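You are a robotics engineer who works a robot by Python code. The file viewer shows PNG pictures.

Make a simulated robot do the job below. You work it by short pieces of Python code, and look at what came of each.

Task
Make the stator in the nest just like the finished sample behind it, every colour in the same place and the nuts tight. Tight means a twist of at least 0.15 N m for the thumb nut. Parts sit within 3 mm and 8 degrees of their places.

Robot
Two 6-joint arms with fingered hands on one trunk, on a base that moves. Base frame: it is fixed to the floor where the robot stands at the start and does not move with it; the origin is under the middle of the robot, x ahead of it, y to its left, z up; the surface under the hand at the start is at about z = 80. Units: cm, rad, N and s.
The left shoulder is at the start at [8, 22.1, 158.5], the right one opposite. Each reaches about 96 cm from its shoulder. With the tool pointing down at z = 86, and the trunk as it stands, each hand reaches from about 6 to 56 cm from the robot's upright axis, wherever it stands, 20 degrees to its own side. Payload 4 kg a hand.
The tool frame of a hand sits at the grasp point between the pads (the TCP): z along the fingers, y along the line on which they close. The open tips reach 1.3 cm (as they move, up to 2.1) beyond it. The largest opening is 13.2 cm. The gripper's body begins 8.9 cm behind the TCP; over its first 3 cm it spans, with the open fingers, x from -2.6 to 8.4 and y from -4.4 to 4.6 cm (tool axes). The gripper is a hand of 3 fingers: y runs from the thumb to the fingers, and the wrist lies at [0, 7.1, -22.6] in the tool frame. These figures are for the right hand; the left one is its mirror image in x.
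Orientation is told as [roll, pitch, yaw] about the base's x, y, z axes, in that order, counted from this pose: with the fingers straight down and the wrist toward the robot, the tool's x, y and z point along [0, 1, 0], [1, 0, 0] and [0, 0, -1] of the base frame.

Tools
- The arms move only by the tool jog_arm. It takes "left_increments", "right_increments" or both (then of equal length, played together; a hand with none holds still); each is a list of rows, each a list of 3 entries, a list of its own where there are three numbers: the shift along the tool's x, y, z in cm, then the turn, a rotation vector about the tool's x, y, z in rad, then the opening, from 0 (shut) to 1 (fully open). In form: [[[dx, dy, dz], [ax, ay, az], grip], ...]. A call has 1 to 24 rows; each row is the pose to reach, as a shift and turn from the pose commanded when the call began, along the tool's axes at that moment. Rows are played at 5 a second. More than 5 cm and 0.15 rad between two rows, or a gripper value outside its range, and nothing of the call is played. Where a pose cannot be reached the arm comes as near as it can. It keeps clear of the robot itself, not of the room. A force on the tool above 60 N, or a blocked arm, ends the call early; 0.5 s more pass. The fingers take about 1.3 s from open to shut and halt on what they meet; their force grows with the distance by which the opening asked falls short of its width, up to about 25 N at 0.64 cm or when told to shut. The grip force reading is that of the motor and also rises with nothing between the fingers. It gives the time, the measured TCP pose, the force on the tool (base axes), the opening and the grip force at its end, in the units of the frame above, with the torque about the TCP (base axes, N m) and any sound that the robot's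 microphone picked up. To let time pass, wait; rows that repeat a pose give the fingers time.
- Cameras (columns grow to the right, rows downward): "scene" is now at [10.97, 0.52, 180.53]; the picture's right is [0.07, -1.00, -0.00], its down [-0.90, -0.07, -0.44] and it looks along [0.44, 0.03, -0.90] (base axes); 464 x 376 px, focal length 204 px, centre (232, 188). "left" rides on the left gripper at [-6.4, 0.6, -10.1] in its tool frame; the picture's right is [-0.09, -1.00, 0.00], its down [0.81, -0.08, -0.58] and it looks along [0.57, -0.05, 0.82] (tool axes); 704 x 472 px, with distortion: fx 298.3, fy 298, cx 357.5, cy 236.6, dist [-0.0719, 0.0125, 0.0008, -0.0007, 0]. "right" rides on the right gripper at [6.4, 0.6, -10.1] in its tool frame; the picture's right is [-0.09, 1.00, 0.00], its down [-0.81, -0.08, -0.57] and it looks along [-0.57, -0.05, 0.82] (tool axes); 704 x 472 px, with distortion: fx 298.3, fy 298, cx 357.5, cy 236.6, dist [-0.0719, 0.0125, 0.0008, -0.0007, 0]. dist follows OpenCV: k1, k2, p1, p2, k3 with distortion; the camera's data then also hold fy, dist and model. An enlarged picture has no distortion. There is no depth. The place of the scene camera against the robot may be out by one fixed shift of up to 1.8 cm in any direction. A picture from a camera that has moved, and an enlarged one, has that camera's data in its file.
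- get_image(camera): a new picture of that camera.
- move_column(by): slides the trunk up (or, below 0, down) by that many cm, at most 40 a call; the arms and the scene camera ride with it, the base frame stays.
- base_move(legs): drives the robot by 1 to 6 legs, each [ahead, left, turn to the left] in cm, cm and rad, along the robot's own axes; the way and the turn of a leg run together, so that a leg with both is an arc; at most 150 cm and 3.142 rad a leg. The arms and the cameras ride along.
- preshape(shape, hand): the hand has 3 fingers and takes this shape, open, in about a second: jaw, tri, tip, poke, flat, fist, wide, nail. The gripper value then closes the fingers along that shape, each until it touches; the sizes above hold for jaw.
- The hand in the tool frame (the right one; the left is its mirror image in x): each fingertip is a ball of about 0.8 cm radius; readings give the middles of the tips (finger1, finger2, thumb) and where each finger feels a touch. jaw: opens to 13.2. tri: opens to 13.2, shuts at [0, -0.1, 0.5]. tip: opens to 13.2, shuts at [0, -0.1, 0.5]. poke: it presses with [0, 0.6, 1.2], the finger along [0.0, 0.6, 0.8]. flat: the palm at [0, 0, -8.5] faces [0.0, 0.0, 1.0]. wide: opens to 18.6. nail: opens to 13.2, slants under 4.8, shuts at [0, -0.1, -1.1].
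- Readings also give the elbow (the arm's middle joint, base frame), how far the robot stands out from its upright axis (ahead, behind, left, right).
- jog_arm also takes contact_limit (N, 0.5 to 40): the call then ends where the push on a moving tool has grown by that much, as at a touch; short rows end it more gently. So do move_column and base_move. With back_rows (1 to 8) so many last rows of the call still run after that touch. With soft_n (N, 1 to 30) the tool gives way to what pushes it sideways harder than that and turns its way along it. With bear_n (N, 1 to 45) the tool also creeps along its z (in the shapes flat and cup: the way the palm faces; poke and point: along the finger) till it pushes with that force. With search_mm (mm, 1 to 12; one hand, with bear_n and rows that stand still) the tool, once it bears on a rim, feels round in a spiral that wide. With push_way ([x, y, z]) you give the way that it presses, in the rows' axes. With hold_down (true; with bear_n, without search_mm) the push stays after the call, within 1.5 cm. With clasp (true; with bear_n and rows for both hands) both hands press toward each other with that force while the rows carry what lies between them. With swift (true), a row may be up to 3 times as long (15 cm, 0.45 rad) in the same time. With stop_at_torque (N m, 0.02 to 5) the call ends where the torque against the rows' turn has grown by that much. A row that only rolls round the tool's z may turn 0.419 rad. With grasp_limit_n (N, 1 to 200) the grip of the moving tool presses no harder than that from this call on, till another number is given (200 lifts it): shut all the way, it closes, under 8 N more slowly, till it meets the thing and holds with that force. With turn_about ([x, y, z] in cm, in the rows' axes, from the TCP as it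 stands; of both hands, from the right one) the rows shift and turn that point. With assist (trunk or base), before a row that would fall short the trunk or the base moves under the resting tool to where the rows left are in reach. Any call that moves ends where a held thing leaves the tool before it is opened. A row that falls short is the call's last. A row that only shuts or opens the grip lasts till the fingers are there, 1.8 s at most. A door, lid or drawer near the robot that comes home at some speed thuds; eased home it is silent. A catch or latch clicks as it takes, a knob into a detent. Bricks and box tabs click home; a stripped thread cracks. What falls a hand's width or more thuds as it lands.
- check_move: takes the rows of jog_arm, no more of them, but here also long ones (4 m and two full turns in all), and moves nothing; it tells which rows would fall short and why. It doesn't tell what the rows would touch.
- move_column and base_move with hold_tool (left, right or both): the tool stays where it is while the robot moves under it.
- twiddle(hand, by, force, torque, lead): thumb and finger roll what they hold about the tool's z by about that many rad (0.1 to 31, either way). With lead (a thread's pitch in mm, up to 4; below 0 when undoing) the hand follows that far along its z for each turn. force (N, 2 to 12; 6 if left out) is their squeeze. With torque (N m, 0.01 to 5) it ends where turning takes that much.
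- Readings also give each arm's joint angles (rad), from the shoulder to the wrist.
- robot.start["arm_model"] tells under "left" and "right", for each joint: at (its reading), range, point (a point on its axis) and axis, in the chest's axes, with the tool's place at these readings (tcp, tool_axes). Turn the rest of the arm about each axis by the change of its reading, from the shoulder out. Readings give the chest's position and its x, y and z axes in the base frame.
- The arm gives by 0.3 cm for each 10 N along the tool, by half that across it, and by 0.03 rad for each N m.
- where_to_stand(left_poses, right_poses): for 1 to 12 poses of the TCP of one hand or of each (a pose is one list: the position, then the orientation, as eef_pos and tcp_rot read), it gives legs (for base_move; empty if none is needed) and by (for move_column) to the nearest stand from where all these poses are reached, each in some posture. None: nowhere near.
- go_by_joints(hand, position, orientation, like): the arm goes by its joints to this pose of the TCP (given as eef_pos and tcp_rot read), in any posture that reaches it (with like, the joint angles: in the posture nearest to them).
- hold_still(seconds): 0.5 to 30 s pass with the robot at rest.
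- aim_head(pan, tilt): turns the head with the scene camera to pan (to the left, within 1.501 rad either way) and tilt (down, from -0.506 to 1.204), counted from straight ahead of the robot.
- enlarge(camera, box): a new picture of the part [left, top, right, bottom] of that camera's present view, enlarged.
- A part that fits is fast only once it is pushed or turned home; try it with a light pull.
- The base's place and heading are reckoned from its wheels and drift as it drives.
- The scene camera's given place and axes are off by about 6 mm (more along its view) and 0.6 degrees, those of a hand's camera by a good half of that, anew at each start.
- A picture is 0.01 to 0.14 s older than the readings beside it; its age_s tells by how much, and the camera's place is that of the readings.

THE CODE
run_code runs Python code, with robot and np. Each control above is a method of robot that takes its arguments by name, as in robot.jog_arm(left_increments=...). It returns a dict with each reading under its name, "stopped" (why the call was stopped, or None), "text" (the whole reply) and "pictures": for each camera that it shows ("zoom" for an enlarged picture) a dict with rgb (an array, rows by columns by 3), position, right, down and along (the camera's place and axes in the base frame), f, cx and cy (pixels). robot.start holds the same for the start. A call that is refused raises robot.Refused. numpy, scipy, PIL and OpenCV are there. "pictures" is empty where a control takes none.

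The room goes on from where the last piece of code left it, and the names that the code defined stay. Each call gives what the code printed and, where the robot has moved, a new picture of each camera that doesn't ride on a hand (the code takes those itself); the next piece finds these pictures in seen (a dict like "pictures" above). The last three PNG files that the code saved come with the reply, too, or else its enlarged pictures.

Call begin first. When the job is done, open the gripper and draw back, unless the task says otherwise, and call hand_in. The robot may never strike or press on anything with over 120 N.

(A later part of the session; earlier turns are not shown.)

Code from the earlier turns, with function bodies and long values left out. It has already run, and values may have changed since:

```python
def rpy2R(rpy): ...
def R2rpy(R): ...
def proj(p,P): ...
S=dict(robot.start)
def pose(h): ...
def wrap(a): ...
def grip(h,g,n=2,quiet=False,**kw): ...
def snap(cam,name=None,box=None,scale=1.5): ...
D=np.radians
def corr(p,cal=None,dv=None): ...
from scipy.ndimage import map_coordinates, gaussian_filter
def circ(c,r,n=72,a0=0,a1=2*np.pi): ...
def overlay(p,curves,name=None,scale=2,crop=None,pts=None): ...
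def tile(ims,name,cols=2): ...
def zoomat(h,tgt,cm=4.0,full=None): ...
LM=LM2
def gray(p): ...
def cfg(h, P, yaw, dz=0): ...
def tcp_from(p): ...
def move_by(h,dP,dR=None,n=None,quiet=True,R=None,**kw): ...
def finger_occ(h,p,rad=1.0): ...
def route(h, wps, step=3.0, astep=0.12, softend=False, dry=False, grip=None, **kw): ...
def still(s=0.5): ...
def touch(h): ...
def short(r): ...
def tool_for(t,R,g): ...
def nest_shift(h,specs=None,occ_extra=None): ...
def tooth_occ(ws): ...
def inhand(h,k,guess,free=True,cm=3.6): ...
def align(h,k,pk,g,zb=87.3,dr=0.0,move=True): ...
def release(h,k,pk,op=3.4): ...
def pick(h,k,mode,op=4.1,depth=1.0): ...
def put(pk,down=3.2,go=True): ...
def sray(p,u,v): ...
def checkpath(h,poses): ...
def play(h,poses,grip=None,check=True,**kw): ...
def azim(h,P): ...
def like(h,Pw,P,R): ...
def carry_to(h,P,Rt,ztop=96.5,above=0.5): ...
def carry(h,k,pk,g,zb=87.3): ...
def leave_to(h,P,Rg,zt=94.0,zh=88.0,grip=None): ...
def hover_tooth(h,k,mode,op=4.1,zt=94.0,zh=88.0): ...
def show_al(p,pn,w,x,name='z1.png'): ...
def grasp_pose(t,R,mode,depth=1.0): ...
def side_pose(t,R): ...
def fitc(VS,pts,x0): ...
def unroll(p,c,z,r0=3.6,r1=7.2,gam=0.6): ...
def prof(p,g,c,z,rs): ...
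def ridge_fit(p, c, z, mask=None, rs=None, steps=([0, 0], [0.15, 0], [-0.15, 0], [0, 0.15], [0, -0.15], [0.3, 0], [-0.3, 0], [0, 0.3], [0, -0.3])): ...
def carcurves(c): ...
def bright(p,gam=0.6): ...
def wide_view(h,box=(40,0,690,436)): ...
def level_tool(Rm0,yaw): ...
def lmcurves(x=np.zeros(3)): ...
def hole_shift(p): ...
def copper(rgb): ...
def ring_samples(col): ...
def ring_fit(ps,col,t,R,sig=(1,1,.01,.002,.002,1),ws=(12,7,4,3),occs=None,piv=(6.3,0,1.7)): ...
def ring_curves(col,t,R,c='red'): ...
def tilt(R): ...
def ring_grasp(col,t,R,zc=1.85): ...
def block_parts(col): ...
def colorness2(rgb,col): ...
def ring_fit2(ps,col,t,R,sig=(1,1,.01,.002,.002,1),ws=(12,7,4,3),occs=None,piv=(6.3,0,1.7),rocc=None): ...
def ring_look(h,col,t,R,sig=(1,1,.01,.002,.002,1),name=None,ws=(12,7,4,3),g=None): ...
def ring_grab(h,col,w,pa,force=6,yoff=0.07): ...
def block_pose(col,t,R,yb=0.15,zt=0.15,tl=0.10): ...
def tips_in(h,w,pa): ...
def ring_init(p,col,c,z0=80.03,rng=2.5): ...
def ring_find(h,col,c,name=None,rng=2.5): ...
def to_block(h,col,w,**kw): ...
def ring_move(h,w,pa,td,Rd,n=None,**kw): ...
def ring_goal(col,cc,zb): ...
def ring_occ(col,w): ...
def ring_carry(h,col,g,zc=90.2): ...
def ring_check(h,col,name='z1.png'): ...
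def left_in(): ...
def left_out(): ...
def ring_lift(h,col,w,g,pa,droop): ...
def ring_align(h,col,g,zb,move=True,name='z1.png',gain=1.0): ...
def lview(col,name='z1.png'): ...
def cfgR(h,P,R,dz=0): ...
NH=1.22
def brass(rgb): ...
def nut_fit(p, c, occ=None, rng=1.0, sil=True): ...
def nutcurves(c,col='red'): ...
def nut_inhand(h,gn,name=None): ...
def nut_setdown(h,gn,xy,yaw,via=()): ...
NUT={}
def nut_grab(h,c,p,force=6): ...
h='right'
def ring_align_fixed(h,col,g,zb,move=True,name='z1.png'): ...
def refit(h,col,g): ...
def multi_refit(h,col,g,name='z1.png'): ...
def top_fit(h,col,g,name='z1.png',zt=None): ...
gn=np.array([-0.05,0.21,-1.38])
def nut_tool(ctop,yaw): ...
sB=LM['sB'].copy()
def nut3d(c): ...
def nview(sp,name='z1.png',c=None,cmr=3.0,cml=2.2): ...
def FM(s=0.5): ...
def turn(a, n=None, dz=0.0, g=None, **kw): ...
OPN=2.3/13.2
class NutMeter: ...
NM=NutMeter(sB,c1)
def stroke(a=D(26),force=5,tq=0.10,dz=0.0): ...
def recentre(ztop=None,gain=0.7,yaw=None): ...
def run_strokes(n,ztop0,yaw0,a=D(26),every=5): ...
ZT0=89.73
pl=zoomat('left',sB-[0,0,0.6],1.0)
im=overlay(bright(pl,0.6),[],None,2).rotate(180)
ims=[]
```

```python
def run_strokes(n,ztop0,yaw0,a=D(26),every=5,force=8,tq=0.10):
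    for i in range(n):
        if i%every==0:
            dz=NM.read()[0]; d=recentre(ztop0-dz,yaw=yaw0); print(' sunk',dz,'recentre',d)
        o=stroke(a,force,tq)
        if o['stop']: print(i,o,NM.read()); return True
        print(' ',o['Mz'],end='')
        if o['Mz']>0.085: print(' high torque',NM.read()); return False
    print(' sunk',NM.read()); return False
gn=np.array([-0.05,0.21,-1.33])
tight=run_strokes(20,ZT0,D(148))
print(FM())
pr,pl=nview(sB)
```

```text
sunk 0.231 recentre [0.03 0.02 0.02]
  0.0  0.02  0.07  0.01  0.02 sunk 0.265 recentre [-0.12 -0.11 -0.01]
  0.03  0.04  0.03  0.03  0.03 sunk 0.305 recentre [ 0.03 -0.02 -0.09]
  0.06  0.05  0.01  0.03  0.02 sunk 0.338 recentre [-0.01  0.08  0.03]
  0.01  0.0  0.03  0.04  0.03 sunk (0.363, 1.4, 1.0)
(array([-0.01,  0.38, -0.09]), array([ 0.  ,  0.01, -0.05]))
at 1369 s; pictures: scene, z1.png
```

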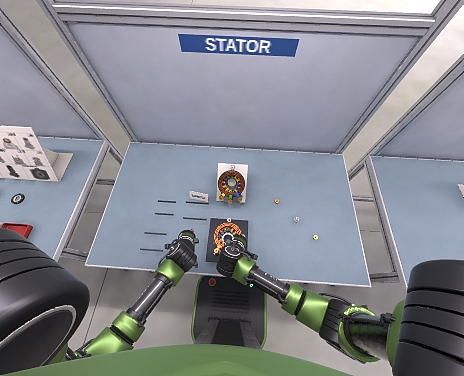

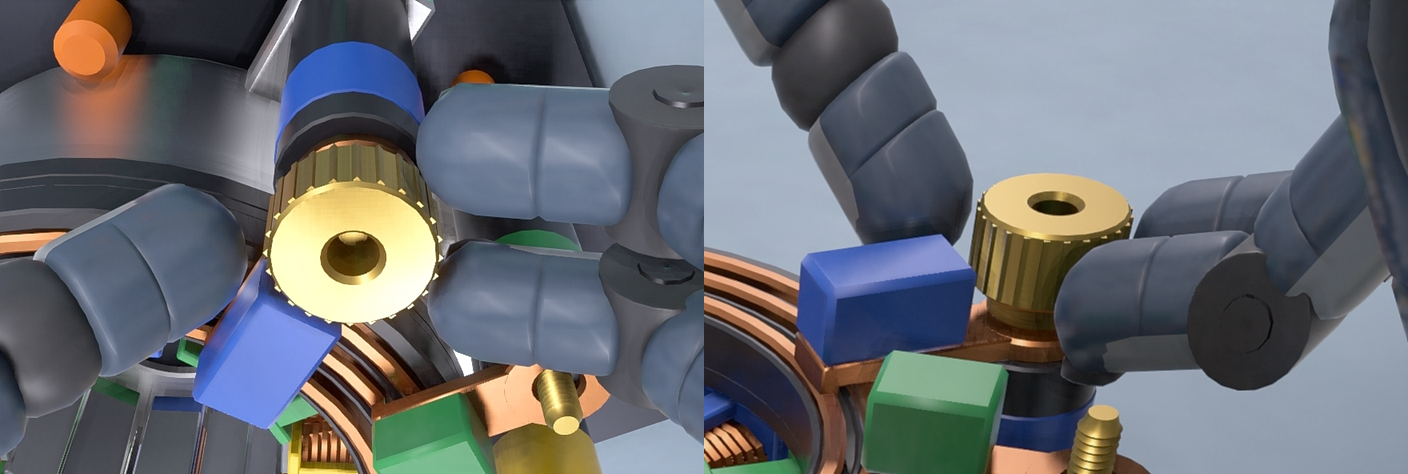

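```python
tight=run_strokes(12,ZT0,D(148),every=4)
print(FM(),np.degrees(R2rpy(pose(h)[1])))
pr,pl=nview(sB)
```

```text
sunk 0.359 recentre [-0.    0.01 -0.02]
  0.03  0.02  0.03  0.04 sunk 0.393 recentre [-0.03 -0.06  0.08]
  0.05  0.05  0.02  0.06 sunk 0.417 recentre [-0.04  0.04 -0.18]
  0.05  0.05  0.11 high torque (0.413, 6.3, 1.0)
(array([-0.27, -0.07,  0.1 ]), array([ 0.  , -0.01,  0.01])) [  0.229   0.229 148.11 ]
at 1425 s; pictures: scene, z1.png
```

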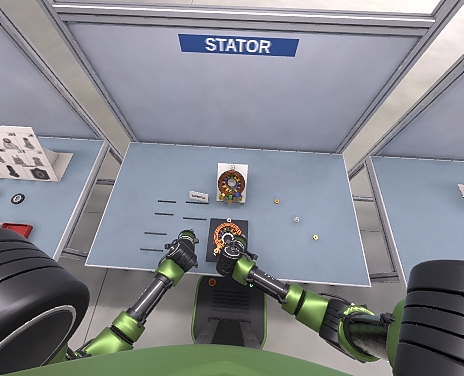

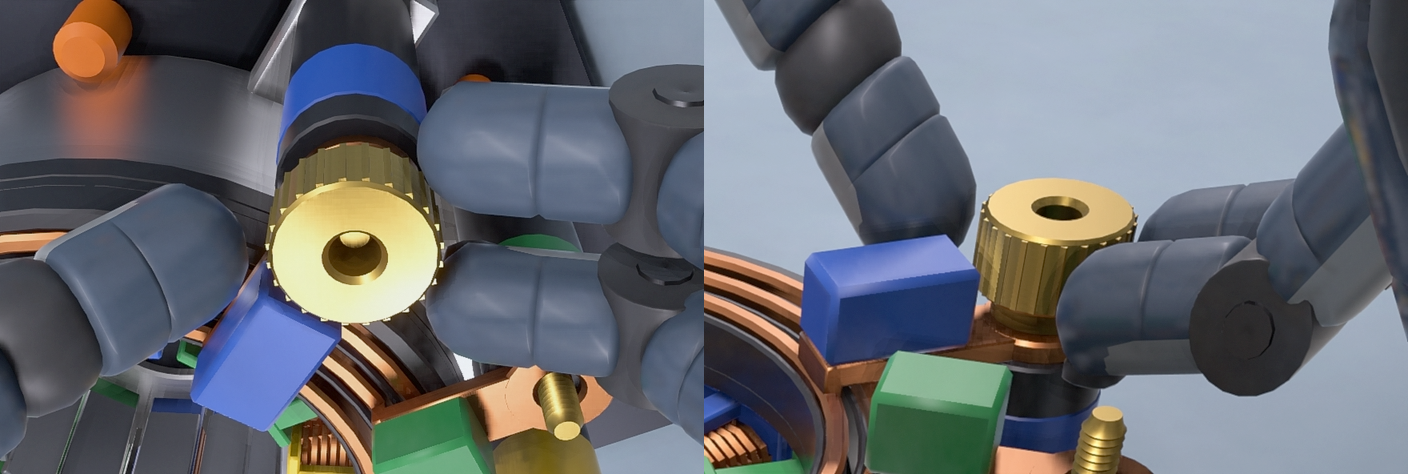

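```python
def Mavg(n=4):
    Ms=[];Fs=[]
    for i in range(n):
        still(0.5); Ms.append(S[h+'_moment']); Fs.append(S[h+'_mean force'])
    M=np.mean(Ms,0); F=np.mean(Fs,0); Rm=pose(h)[1]; rr=Rm@gn/100
    return round(float(M[2]-(rr[0]*F[1]-rr[1]*F[0])),3),np.round(F,1)
def knurl(p=None):
    # phase of the knurl ribs about the nut's axis, in the base frame (24 ribs)
    Pm,Rm=tcp_from(corr(snap(h))); p=zoomat(h,Pm+Rm@gn,1.7); Pm,Rm=tcp_from(p); c,inf=nut_fit(p,Pm+Rm@gn,None,0,sil=False)
    v=p['position'][:2]-c[:2]; a0=np.arctan2(v[1],v[0]); a=a0+np.radians(np.arange(-30,30,0.25)); g_=gray(p); prof=0
    for dz in np.arange(0.2,0.7,0.05):
        uv=proj(p,np.c_[c[0]+1.08*np.cos(a),c[1]+1.08*np.sin(a),0*a+c[2]-dz]); prof=prof+map_coordinates(g_,[uv[:,1],uv[:,0]],order=1)
    prof=prof-gaussian_filter(prof,20); z=(prof*np.exp(1j*24*a)*np.hanning(len(a))).sum()
    return round(float(np.degrees(np.angle(z))/24)%15,1),p
def tighten(target=0.23,force=20,amax=20,step=2.5,pre=3):
    print(' free',Mavg(3))
    if pre: turn(D(pre),n=2)
    grip(h,0.0,n=2,quiet=True,grasp_limit_n=force); m0,F=Mavg(3); k,p=knurl(); print(' gripped',m0,F,S[h+'_grip_force'],'knurl',k,touch(h)); ims=[overlay(p,[],None,1)]; tot=0; m=m0
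    while tot<amax-0.01:
        r=turn(D(step),n=2,stop_at_torque=0.2); tot+=step; m,F=Mavg(3); k,p=knurl()
        print('  %.1f deg  M %.3f F %s knurl %s yaw %.1f %s'%(tot,m,F,k,np.degrees(R2rpy(pose(h)[1])[2]),r['stopped'] or ''))
        if m>=target or r['stopped']: break
    ims.append(overlay(p,[],None,1)); tile(ims,'z1.png'); return m,tot+pre
recentre(ZT0-0.42,yaw=D(148))
m,tot=tighten()
```

```text
free (-0.016, array([-0.2,  0.3,  0. ]))
 gripped -0.009 [-0.9 -0.6 -1.6] 20.0 knurl 0.8 [[0.83, 1.12, -1.11], [-0.74, 0.86, -1.06], [-0.02, -0.75, -1.3]]
  2.5 deg  M 0.050 F [ 0.9 -1.5 -2.5] knurl 1.6 yaw 142.6 
  5.0 deg  M 0.069 F [-2.1 -0.7 -2.6] knurl 1.1 yaw 140.3 
  7.5 deg  M 0.101 F [ 1.5 -1.3 -2.4] knurl 1.8 yaw 137.7 
  10.0 deg  M 0.087 F [ 1.8 -2.8 -1.8] knurl 14.7 yaw 135.1 
  12.5 deg  M 0.102 F [ 1.9 -1.5 -2.3] knurl 13.8 yaw 132.9 
  15.0 deg  M 0.108 F [ 1.8 -2.2 -2.2] knurl 11.4 yaw 130.2 
  17.5 deg  M 0.122 F [ 1.8 -1.7 -2.1] knurl 9.7 yaw 127.8 
  20.0 deg  M 0.135 F [ 1.5 -1.4 -1.6] knurl 8.6 yaw 125.4
at 1450 s; pictures: scene, z1.png
```

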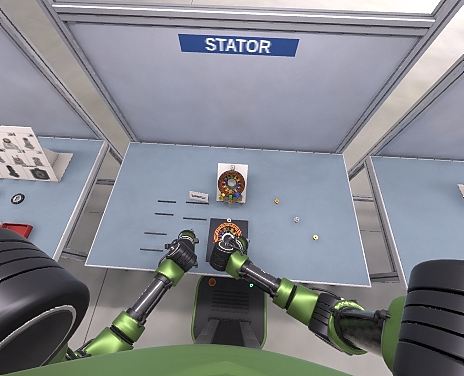

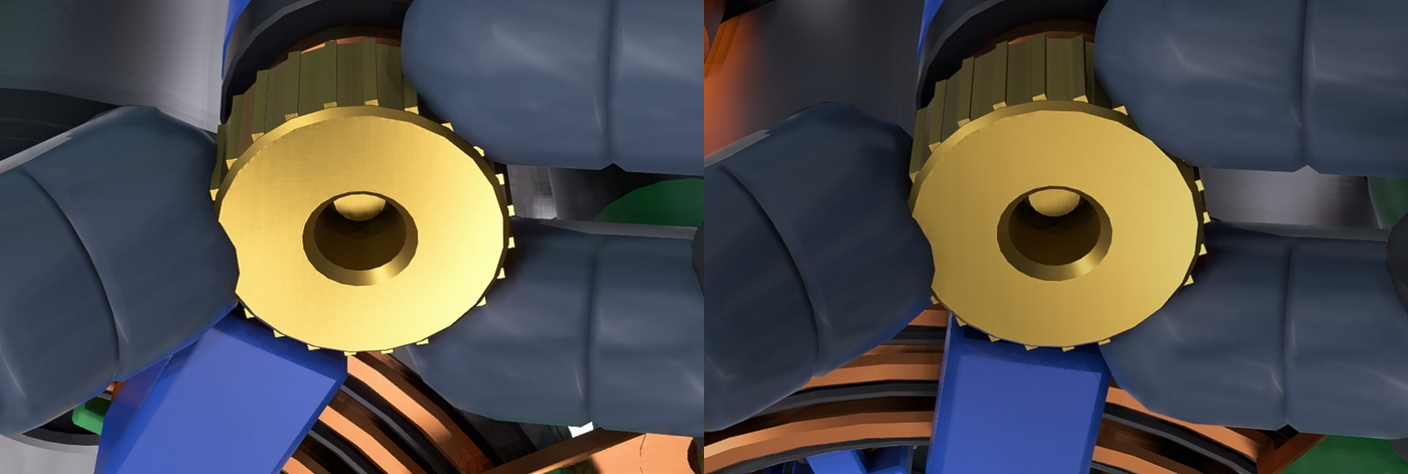

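```python
def regrip(tot,ztop,yaw0):
    turn(-D(4),n=2); grip(h,OPN,n=2,quiet=True); turn(-D(tot-4),n=3); still(); print(' knurl free',knurl()[0],NM.read(),recentre(ztop,yaw=yaw0))
regrip(tot,ZT0-0.43,D(148))
m,tot=tighten(force=24,amax=24,step=4,pre=1)
```

```text
knurl free 4.7 (0.407, 7.3, 0.99) [ 0.01  0.04 -0.09]
 free (-0.007, array([-0.1,  0. , -0.2]))
 gripped -0.022 [ 2.3 -1.3 -0.1] 24.0 knurl 6.6 [[0.8, 1.18, -1.19], [-0.66, 0.86, -1.22], [0.05, -0.8, -1.35]]
  4.0 deg  M 0.057 F [ 1.8 -2.  -0.1] knurl 6.3 yaw 143.4 
  8.0 deg  M 0.155 F [ 2.1 -1.9  0.1] knurl 4.6 yaw 139.6 
  12.0 deg  M 0.132 F [ 1.9 -1.3 -0.3] knurl 0.3 yaw 135.3 
  16.0 deg  M 0.168 F [ 2.  -2.2 -0. ] knurl 12.0 yaw 131.5 
  20.0 deg  M 0.186 F [ 2.2 -1.6 -0.1] knurl 8.6 yaw 127.4 
  24.0 deg  M 0.232 F [ 3.5 -2.   0. ] knurl 4.8 yaw 123.5
at 1474 s; pictures: scene, z1.png
```

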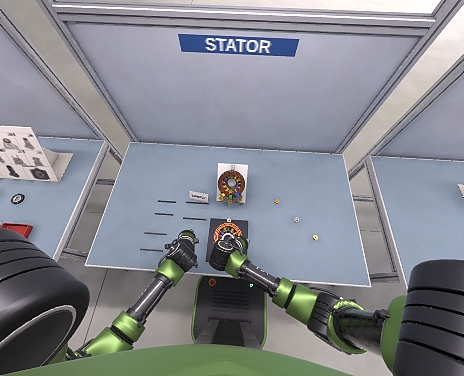

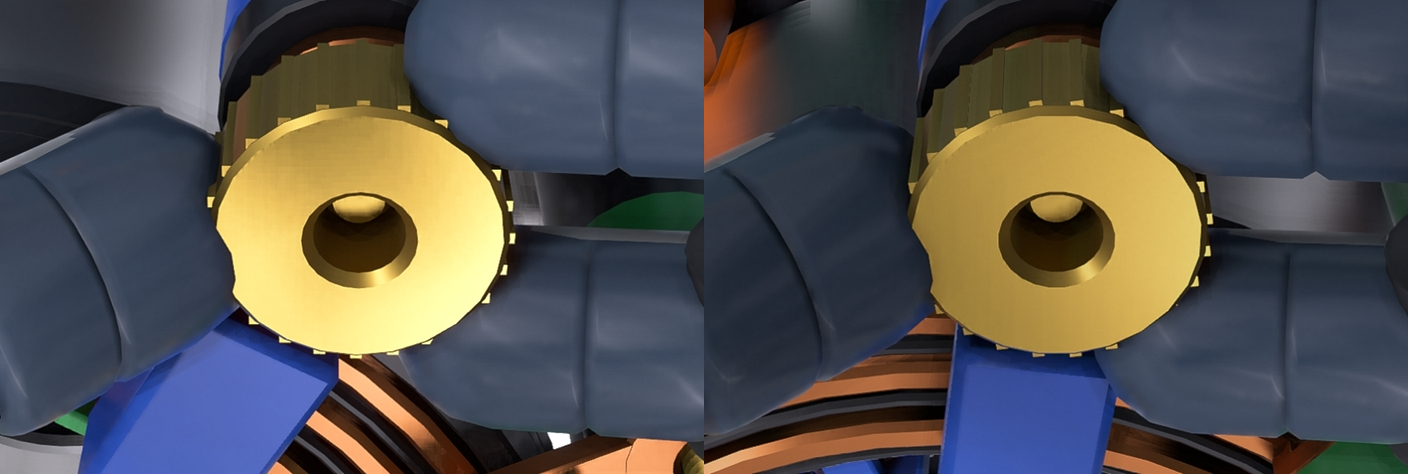

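```python
regrip(tot,ZT0-0.43,D(148))
m,tot=tighten(target=0.24,force=25,amax=19.5,step=3.25,pre=1)
```

```text
knurl free 5.2 (0.41, 7.3, 0.99) [-0.01 -0.01  0.03]
 free (0.007, array([0.1, 0. , 0.4]))
 gripped -0.007 [ 1.1 -1.4  0.1] 17.4 knurl 7.3 [[0.78, 1.15, -1.11], [-0.68, 0.88, -1.12], [0.02, -0.79, -1.31]]
  3.2 deg  M 0.055 F [ 2.2 -1.3 -0. ] knurl 7.5 yaw 143.8 
  6.5 deg  M 0.120 F [ 1.8 -2.2 -0.2] knurl 5.7 yaw 140.7 
  9.8 deg  M 0.162 F [ 2.  -1.3  0.1] knurl 3.7 yaw 137.4 
  13.0 deg  M 0.162 F [ 2.2 -1.4  0.1] knurl 0.7 yaw 134.1 
  16.2 deg  M 0.158 F [ 1.9 -2.1 -0. ] knurl 12.3 yaw 131.2 
  19.5 deg  M 0.195 F [ 1.9 -2.1 -0.1] knurl 11.5 yaw 127.7
at 1498 s; pictures: scene, z1.png
```

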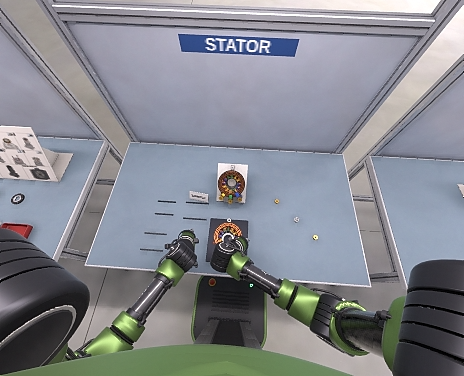

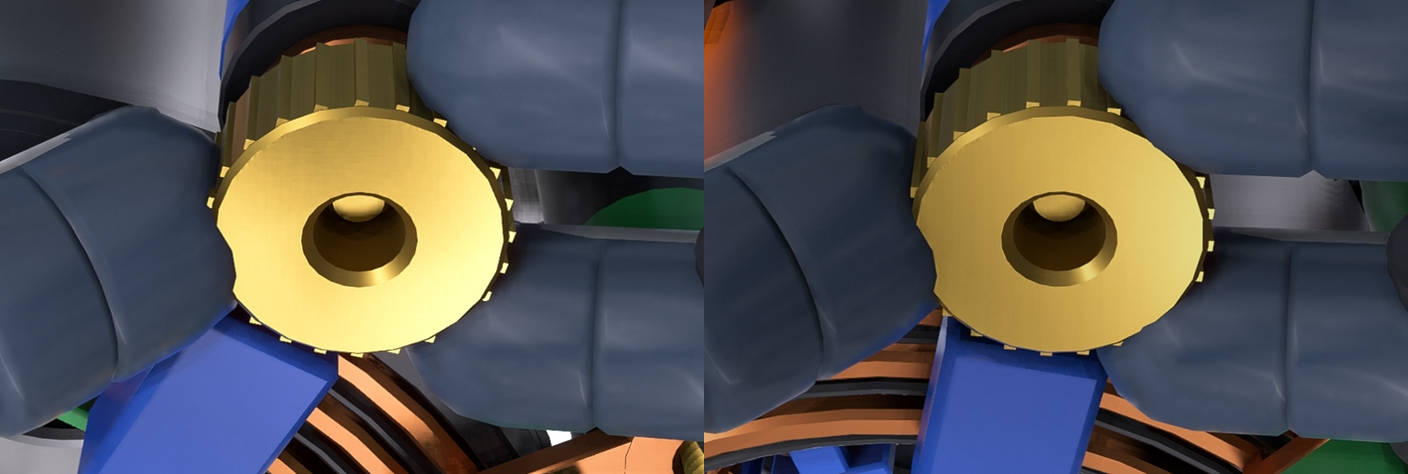

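```python
def tstroke(a1=11,a2=6,force=24,pre=1,n=6):
    turn(D(pre),n=1); k0=knurl()[0]
    grip(h,0.0,n=2,quiet=True,grasp_limit_n=force); still(); out=[]
    for a in (a1,a2):
        r=turn(D(a),n=int(a/1.5),stop_at_torque=0.33); m,F=Mavg(n); out.append((m,F.tolist(),knurl()[0]))
        if r['stopped']: print(r['stopped']); break
    print(' knurl0',k0,out,S[h+'_grip_force']); return out[-1][0],pre+a1+a2
for i in range(3):
    regrip(tot,ZT0-0.43,D(148))
    m,tot=tstroke()
    if m>0.225: break
pr,pl=nview(sB)
```

```text
knurl free 10.6 (0.41, 8.2, 1.0) [-0.06 -0.08  0.03]
 knurl0 10.7 [(0.17, [2.1, -1.4, 0.0], 8.8), (0.201, [1.6, -1.9, -0.0], 3.6)] 24.6
 knurl free 5.1 (0.41, 8.2, 1.0) [-0.04  0.05  0.01]
 knurl0 5.6 [(0.157, [1.6, -1.9, 0.2], 6.8), (0.192, [1.5, -2.6, 0.0], 6.3)] 24.4
 knurl free 3.1 (0.41, 8.2, 0.99) [ 0.06  0.03 -0.03]
 knurl0 3.0 [(0.164, [1.6, -2.0, -0.1], 4.8), (0.193, [-1.8, -1.8, 0.1], 3.9)] 24.0
at 1547 s; pictures: scene, z1.png
```

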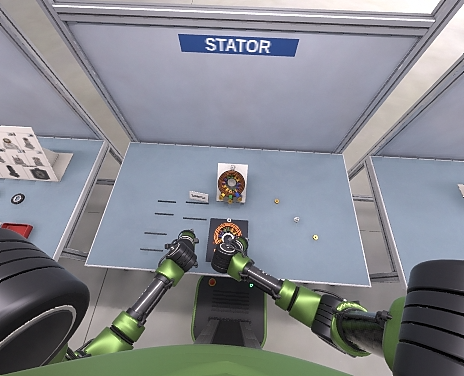

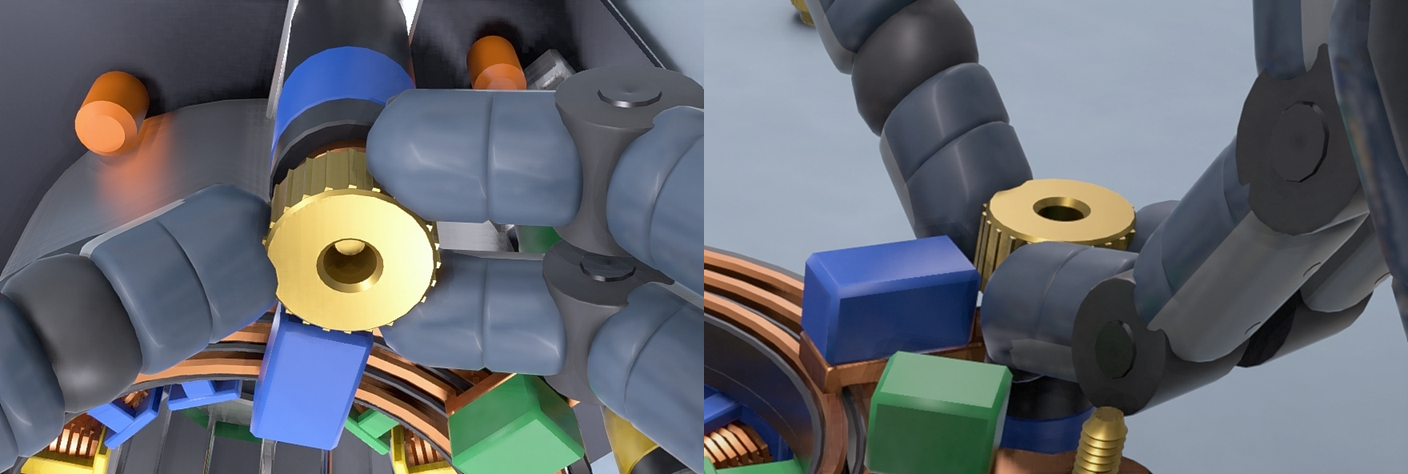

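```python
def fstroke(a=23,force=25,tq=0.28,n=6):
    k0=knurl()[0]; grip(h,0.0,n=2,quiet=True,grasp_limit_n=force); still(); y0=R2rpy(pose(h)[1])[2]
    r=turn(D(a),n=n,stop_at_torque=tq); M1=S[h+'_moment'][2]; F=S[h+'_wrist_force']; dn=np.degrees(-wrap(R2rpy(pose(h)[1])[2]-y0)); m,F2=Mavg(2)
    print(' knurl0',k0,'turned',round(dn,1),'M',M1,F,'then',m,F2,'knurl',knurl()[0],r['stopped']); return M1,dn
for i in range(2):
    regrip(tot,ZT0-0.43,D(148))
    m,tot=fstroke()
regrip(tot,ZT0-0.43,D(148))
pr,pl=nview(sB)
```

```text
knurl free 0.7 (0.41, 8.2, 0.99) [-0.04 -0.08  0.04]
 knurl0 15.0 turned 22.6 M 0.2 [-0.9, -2.2, -0.2] then 0.241 [-1.1 -2.7 -0.9] knurl 14.9 None
 knurl free 11.7 (0.41, 8.2, 0.99) [ 0.02 -0.04  0.03]
 knurl0 11.1 turned 22.7 M 0.22 [-1.8, -2.7, -1.2] then 0.206 [-1.2 -2.4  0.3] knurl 4.0 None
 knurl free 8.3 (0.411, 8.2, 0.99) [ 0.02  0.11 -0.02]
at 1575 s; pictures: scene, z1.png
```

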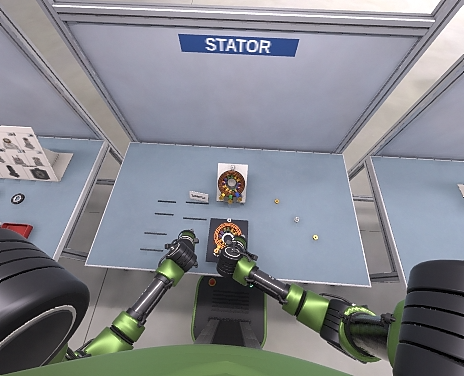

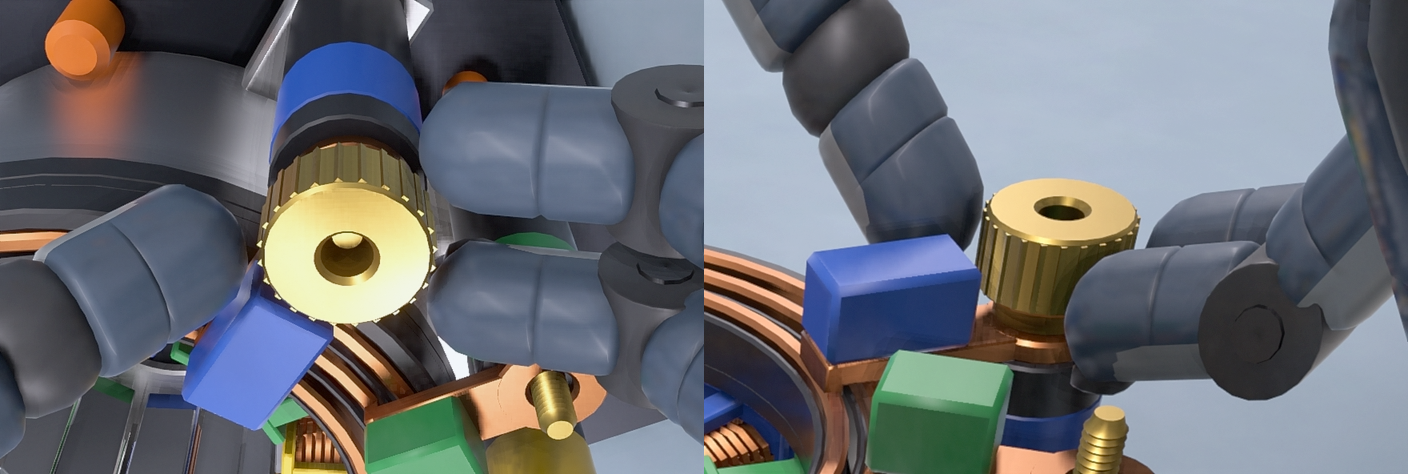

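```python
r=move_by(h,[0,0,3.0],n=6,contact_limit=3); still(); print(r['stopped'],touch(h))
c=np.r_[NUT['n1'][:2],81.22]
for yw in (115,125,135,150): print(yw,round(cfg(h,np.r_[c[:2],79.8],D(yw))[0],2),cfg(h,np.r_[c[:2],79.8],D(yw))[1])
Pn,Rn=pose(h)
route(h,[(np.r_[Pn[:2],93.5],None),((56,1,93.5),D(140)),((68,-8,92),D(128)),((c[0],c[1],89),D(125)),((c[0],c[1],84.5),D(125))]); 
grip(h,3.4/13.2,n=2,quiet=True); still()
p=zoomat(h,c,2.6); c,inf=nut_fit(p,c,finger_occ(h,p),0.8); print(c,inf,S[h+'_joint angles'])
overlay(p,nutcurves(c),'z1.png',1)
```

```text
None None
115 0.53 [-0.166  0.389  0.561 -0.897 -0.826 -1.444]
125 0.62 [-0.151  0.334  0.651 -0.875 -0.726 -1.624]
135 0.68 [-0.13   0.293  0.715 -0.823 -0.618 -1.825]
150 0.74 [-0.093  0.252  0.777 -0.636 -0.46  -2.224]
[74.048 -9.209 81.22 ] {'sil': {'n': 41, 'med': 1.02, 'inl': 20}, 'bore': {'n': 54, 'med': 0.11, 'inl': 54}, 'd': array([0.06, 0.03])} [-0.154, 0.201, 0.0, 1.019, -0.719, -0.892, -1.852]
at 1583 s; pictures: scene, z1.png
```

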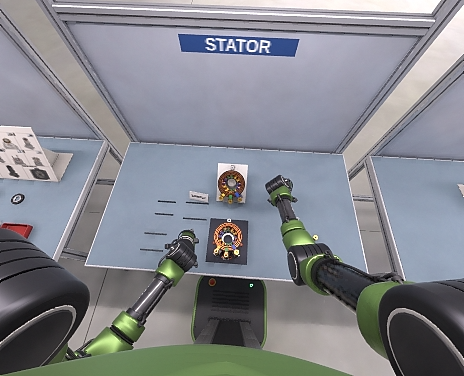

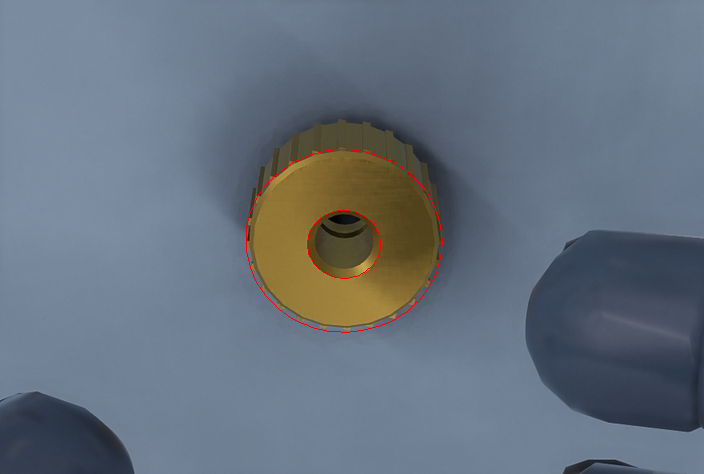

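```python
g_=nut_grab(h,c,p)
gn=np.array([-0.05,0.21,-1.38]); c1,p1=nut_inhand(h,gn,'z1.png')
route('left',[((54.5,37.5,89.5),D(-180))])
sY=LM['sY'].copy()
for yw in (216,212,200,190): print(yw,cfg(h,nut_tool(sY+[0,0,0.4],D(yw))[0],D(yw)))
```

```text
r t=1589 pos [74.04 -9.4  79.88] rpy [0.004 0.003 2.184] F [-0.8 -0.1  0.9] M [ 0.01 -0.03 -0.02] w 3.39 gf 0.1 q [-0.15  0.3   0.    0.71 -0.86 -0.74 -1.66] STOP: stopped in row 12 (right hand): the force on the tool changed by as much as was asked; the commanded pose now lies on the row's line, as far along as the tool got
[None, None, [-0.08, -2.61, -0.07]] [0.39, 0.16, 2.37]
r t=1592 pos [73.88 -9.29 79.93] rpy [ 0.004 -0.001  2.185] F [ 0.9 -0.2  1.2] M [ 0.03 -0.01  0.01] w 1.42 gf 5.7 q [-0.15  0.3   0.    0.72 -0.85 -0.74 -1.66]
   tips [[1.2, 1.39, -1.12], [-1.19, 1.41, -1.11], [0.01, -1.6, -1.25]] {'right_touch': [[0.71, 0.99, -1.14], [-0.69, 0.84, -1.08], [0.01, -0.91, -1.26]]}
[-0.09, 0.02, 0.83]
 nut in tool [ 0.044  0.215 -1.309] {'bore': {'n': 33, 'med': 1.58, 'inl': 13}, 'd': array([ 0.  , -0.02])}
[0.17, -0.16, -0.39] [[0.67, 1.02, -1.19], [-0.7, 0.94, -1.1], [0.0, -0.91, -1.17]]
 nut shift [ 0.02 -0.04  0.  ] {'bore': {'n': 58, 'med': 0.25, 'inl': 57}, 'd': array([ 0.01, -0.04])}
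216 (np.float64(0.23201695001549183), array([-1.063, -0.218,  1.592, -0.238, -0.705, -2.77 ]))
212 (np.float64(0.355184195791145), array([-1.079, -0.215,  1.589, -0.314, -0.729, -2.647]))
200 (np.float64(0.6802172360420506), array([-1.124, -0.199,  1.575, -0.497, -0.831, -2.322]))
190 (np.float64(0.7119185285152547), array([-1.156, -0.18 ,  1.557, -0.598, -0.938, -2.1  ]))
at 1596 s; pictures: scene, z1.png
```

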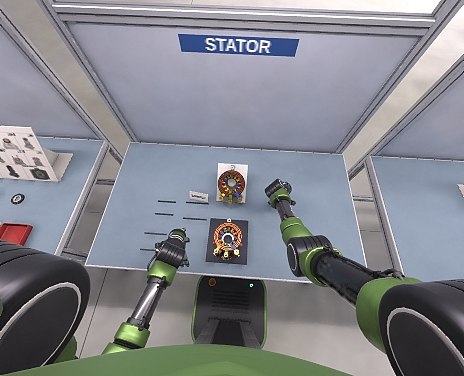

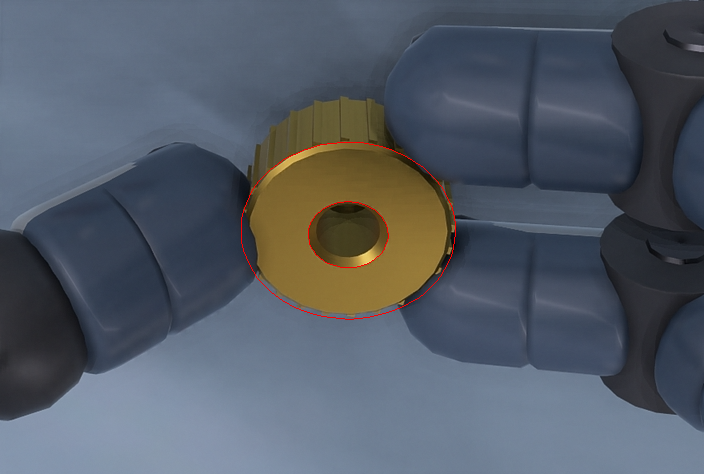

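```python
Pt,Rt=nut_tool(sY+[0,0,NH+1.0],D(214))
Pn,Rn=pose(h)
route(h,[(np.r_[Pn[:2],90],None),((60,-3,93),D(140)),((54,10,94),D(180)),(Pt+[0,0,3],Rt),(Pt,Rt)],step=2.0); still()
print(S[h+'_mean force'],touch(h))
def nut_check(sp):
    c1,p1=nut_inhand(h,gn)
    pr=zoomat(h,sp+[0,0,0.8],3.5); pl=zoomat('left',sp+[0,0,0.8],2.5)
    studs=[(circ(LM[k],0.17),'lime') for k in ('sB','sG','sY')]
    tile([overlay(bright(q,0.8),nut3d(c1)+studs,None,1) for q in (pr,pl)],'z1.png'); print(c1-sp); return c1,pr,pl
c1,pr,pl=nut_check(sY)
```

```text
[-0.19, 0.36, -0.62] [[0.66, 1.03, -1.1], [-0.68, 0.9, -1.02], [-0.05, -0.96, -1.18]]
 nut shift [ 0.01 -0.04  0.  ] {'bore': {'n': 42, 'med': 0.73, 'inl': 25}, 'd': array([0.04, 0.02])}
[0.334 0.118 2.177]
at 1604 s; pictures: scene, z1.png
```

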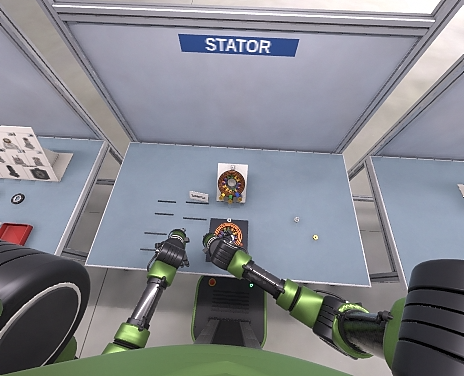

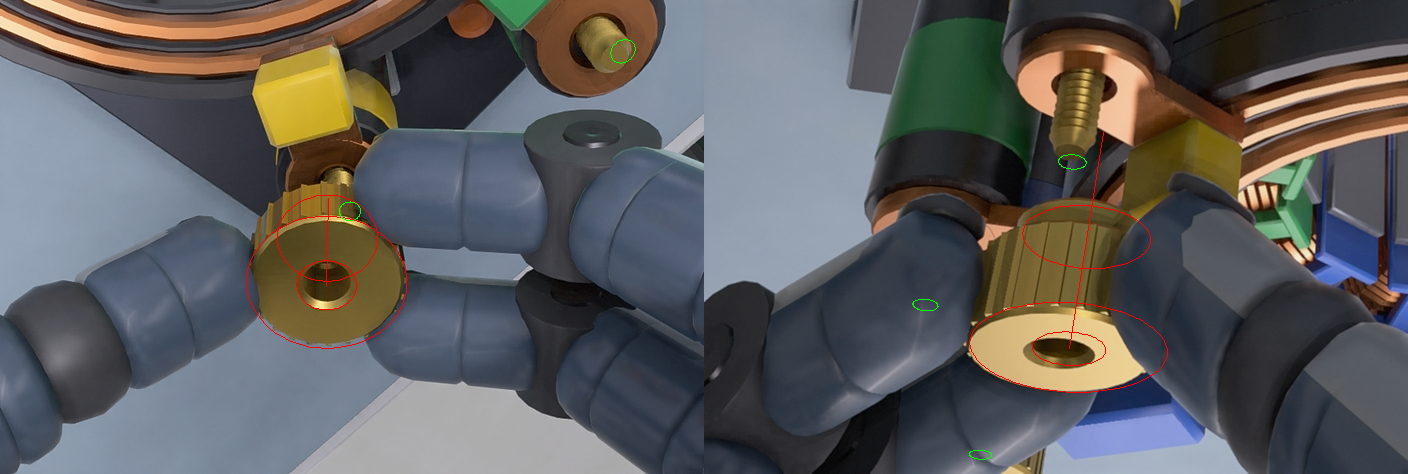

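```python
move_by(h,[-0.2,0.03,-0.6],n=3,contact_limit=3); still(); print(pose(h)[0],S[h+'_mean force'])
c1,pr,pl=nut_check(sY)
```

```text
[51.56 24.2  89.14] [0.31, 0.11, -0.35]
 nut shift [ 0.   -0.05  0.  ] {'bore': {'n': 50, 'med': 0.42, 'inl': 34}, 'd': array([0.05, 0.03])}
[0.138 0.142 1.547]
at 1606 s; pictures: scene, z1.png
```

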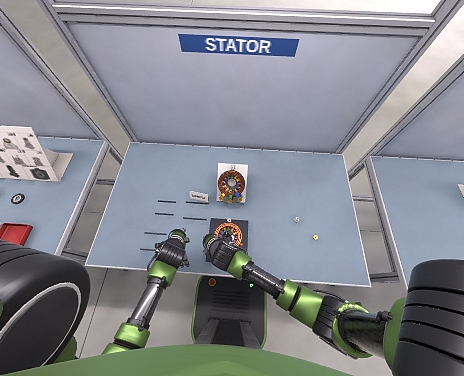

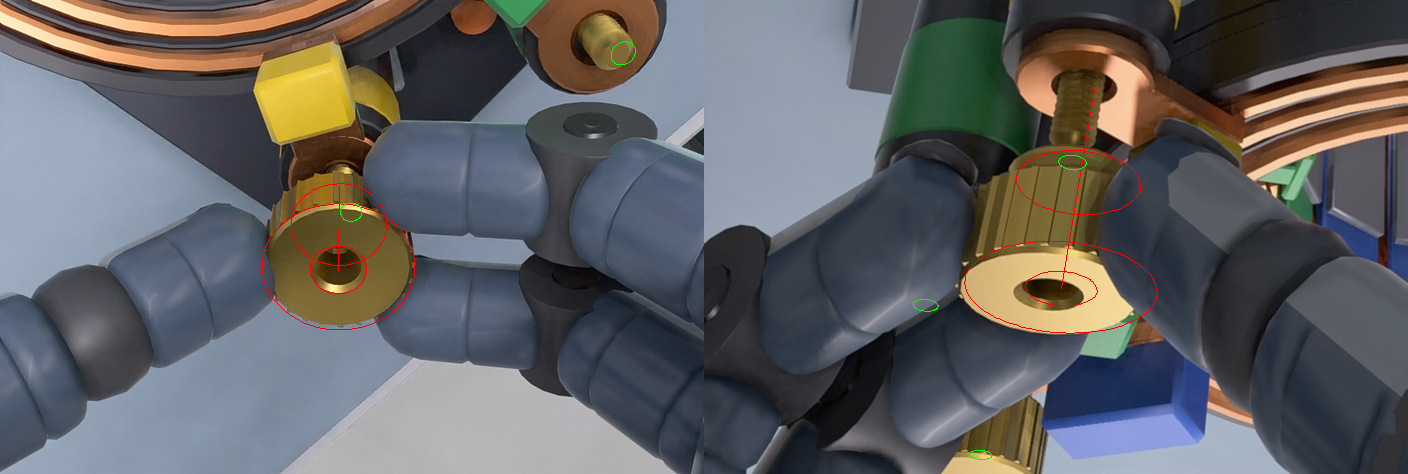

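```python
r=move_by(h,[0,0,-1.0],n=20,contact_limit=2.5); still(); print(pose(h)[0],S[h+'_mean force'],touch(h),S[h+'_moment'])
pr,pl=nview(sY)
```

```text
r t=1610 pos [51.58 24.18 88.47] rpy [ 0.006  0.005 -2.548] F [-1.2  2.1 -2. ] M [-0.05 -0.01  0.03] w 1.34 gf 5.6 q [-1.09 -0.23  0.    1.62 -0.3  -0.73 -2.68] STOP: stopped in row 17 (right hand): the force on the tool changed by as much as was asked; the commanded pose now lies on the row's line, as far along as the tool got
[51.58 24.18 88.47] [-0.8, 2.73, -1.62] [[0.71, 0.93, -1.15], [-0.78, 0.81, -1.08], [-0.02, -0.92, -1.21]] [-0.05, -0.04, 0.04]
at 1611 s; pictures: scene, z1.png
```

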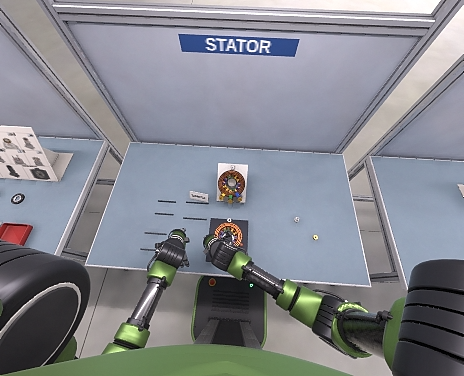

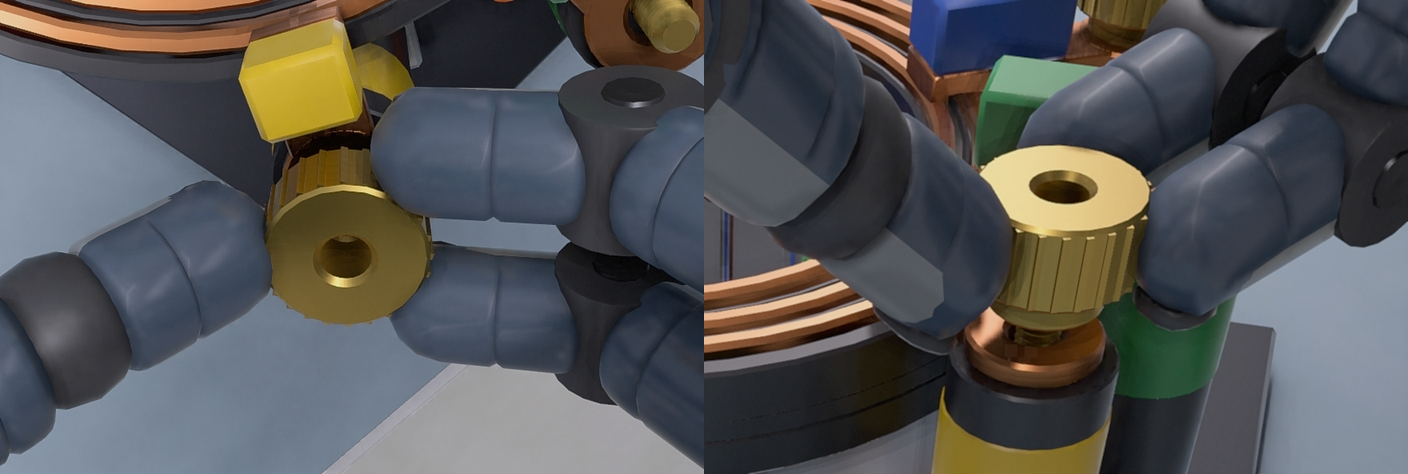

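```python
F,M=FM(); move_by(h,[F[0]*0.025,F[1]*0.025,-0.05],n=2); print(FM(),pose(h)[0])
r=turn(D(25),n=8,dz=0.02,stop_at_torque=0.12); print(r['stopped'],FM(),touch(h))
grip(h,OPN,n=2,quiet=True); still(); turn(-D(25),n=4); still(); print(touch(h))
Pm,Rm=tcp_from(corr(snap(h))); ZTy=89.78; c1=Pm+Rm@gn
NM=NutMeter(sY,c1); print(NM.read())
tight=run_strokes(15,ZTy,D(215),force=6)
pr,pl=nview(sY)
```

```text
(array([-1.05,  0.77, -0.17]), array([-0.01,  0.03,  0.01])) [51.58 24.21 88.44]
None (array([1.36, 0.81, 0.14]), array([-0.02,  0.01,  0.02])) [[0.68, 0.86, -1.03], [-0.65, 0.96, -1.1], [0.04, -0.94, -1.18]]
None
(0.0, 0.0, 1.0)
recentre doubtful [-0.043  0.053 -0.048] {'bore': {'n': 48, 'med': 0.28, 'inl': 35}, 'd': array([-0.04,  0.06])}
 sunk 0.0 recentre None
  0.03  0.01  0.0  -0.01  0.05recentre doubtful [-0.052  0.164 -0.098] {'bore': {'n': 51, 'med': 0.37, 'inl': 36}, 'd': array([-0.04,  0.06])}
 sunk 0.036 recentre None
  0.07  0.0  0.01  0.03  0.0recentre doubtful [ 0.138  0.086 -0.061] {'bore': {'n': 32, 'med': 1.17, 'inl': 15}, 'd': array([0.05, 0.04])}
 sunk 0.063 recentre None
  0.04  0.04  -0.03  0.0  0.0 sunk (0.09, 1.4, 1.0)
at 1688 s; pictures: scene, z1.png
```

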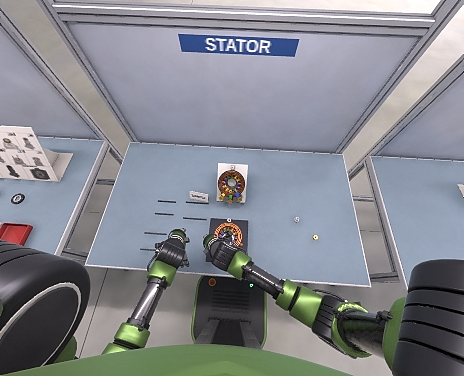

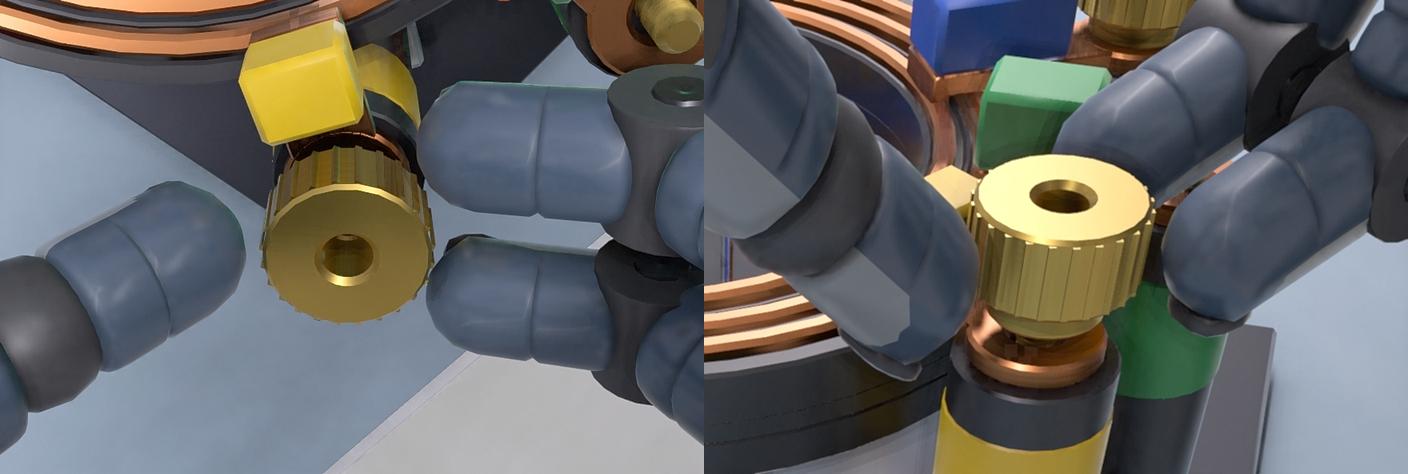

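```python
def nut_grid(p,c0,rng=0.4):
    im=gaussian_filter(np.log(np.asarray(p['rgb'],float)+12),(1.0,1.0,0)); gm=np.sqrt(sum(np.gradient(im[...,k],axis=a)**2 for k in range(3) for a in (0,1))); gm=np.clip(gm,0,0.06)
    a=np.radians(np.arange(0,360,5)); N=np.c_[np.cos(a),np.sin(a),0*a]; v=c0[:2]-p['position'][:2]; v/=np.linalg.norm(v)
    L=np.vstack([N*0.41,N*0.98,N*0.50,N*0.88]); W=np.repeat([1,1,-1,-1.],len(N))/len(N); c=c0.copy()
    for r_,st in ((rng,0.03),(0.03,0.01)):
        g_=np.arange(-r_,r_+.001,st); XY=np.array([(i,j,0) for i in g_ for j in g_])+c
        uv=proj(p,(XY[:,None]+L[None]).reshape(-1,3)); sc=map_coordinates(gm,[uv[:,1]-.5,uv[:,0]-.5],order=1,mode='nearest').reshape(len(XY),-1)@W; c=XY[sc.argmax()]
    return c,round(float(sc.max()),3)
def recentre(ztop=None,gain=0.7,yaw=None,name=None,move=True):
    Pm,Rm=tcp_from(corr(snap(h))); c0=Pm+Rm@gn
    if ztop is not None: c0[2]=ztop
    p=zoomat(h,c0,2.4); Pm,Rm=tcp_from(p); c,sc=nut_grid(p,c0)
    if name: overlay(p,[(circ(c,.41),'red'),(circ(c,.98),'red')],name,1)
    Rg=rpy2R([0,0,R2rpy(Rm)[2] if yaw is None else yaw]); d=c-Rg@gn-Pm
    if sc<0.03 or np.abs(d).max()>0.6: print('recentre doubtful',d,sc); return None
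    if move: move_by(h,d*gain,Rg@Rm.T,n=2)
    return np.round(d,2),sc
print(recentre(ZTy-0.09,yaw=D(215),name='z1.png',move=False))
```

```text
(array([-0.02,  0.11, -0.11]), 0.064)
at 1688 s; pictures: z1.png
```

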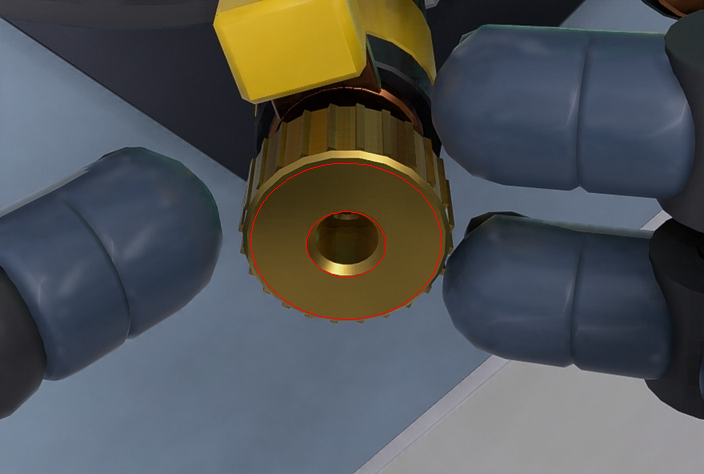

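```python
gn=np.array([-0.05,0.21,-1.35])
tight=run_strokes(24,ZTy,D(216),a=D(27),force=7,every=6)
pr,pl=nview(sY)
```

```text
sunk 0.09 recentre (array([-0.02,  0.11, -0.08]), 0.064)
  0.02  0.05  0.02  0.02  0.04  0.04 sunk 0.127 recentre (array([-0.1 ,  0.02, -0.2 ]), 0.062)
  0.04  0.02  0.05  0.05  0.05  0.03 sunk 0.167 recentre (array([ 0.14,  0.09, -0.11]), 0.062)
  0.02  0.03  0.0  -0.01  0.02  -0.02 sunk 0.2 recentre (array([-0.04, -0.09,  0.03]), 0.066)
  0.02  0.01  0.01  0.01  0.04  0.0 sunk (0.24, 2.6, 1.0)
at 1805 s; pictures: scene, z1.png
```

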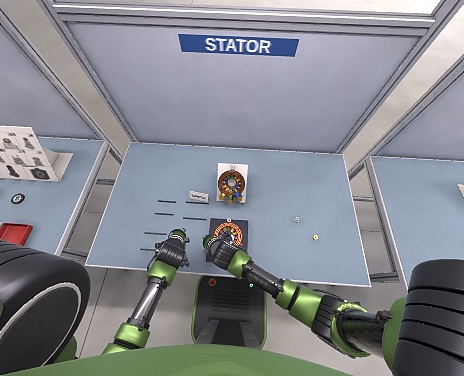

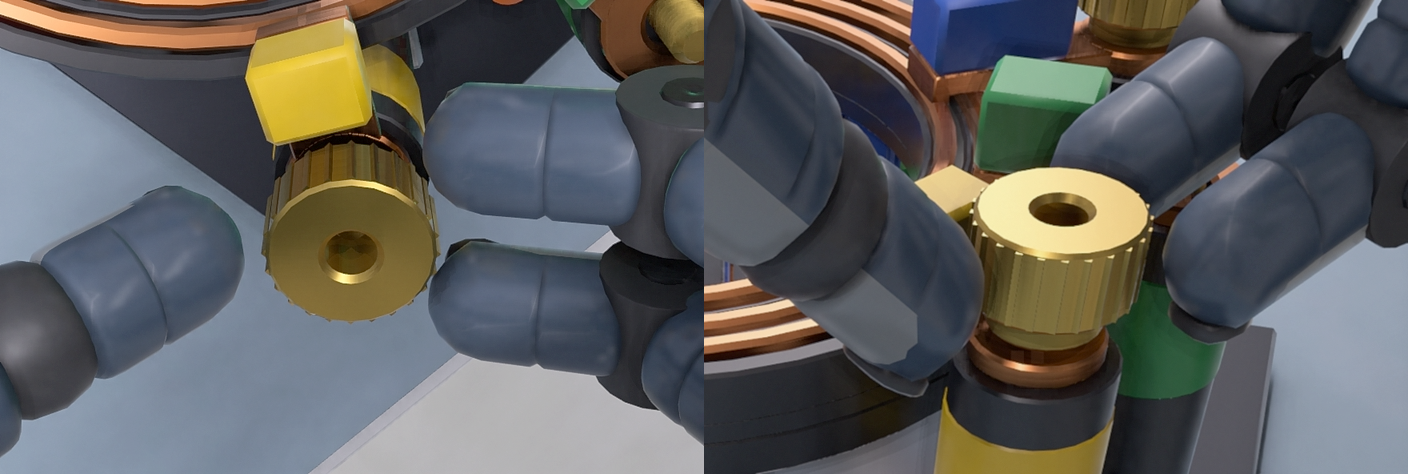

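```python
tight=run_strokes(24,ZTy,D(216),a=D(27),force=8,every=6)
pr,pl=nview(sY)
```

```text
sunk 0.24 recentre (array([ 0.03, -0.03, -0.01]), 0.07)
  0.04  0.01  0.01  0.02  0.03  0.04 sunk 0.277 recentre (array([-0.04, -0.13,  0.02]), 0.08)
  0.03  0.04  0.0  0.03  -0.01  -0.01 sunk 0.314 recentre (array([ 0.04,  0.02, -0.  ]), 0.079)
  0.03  0.03  0.05  -0.01  0.01  0.01 sunk 0.352 recentre (array([-0.02, -0.01, -0.1 ]), 0.075)
  0.01  0.02  0.07  0.12 high torque (0.373, 3.5, 1.0)
at 1914 s; pictures: scene, z1.png
```

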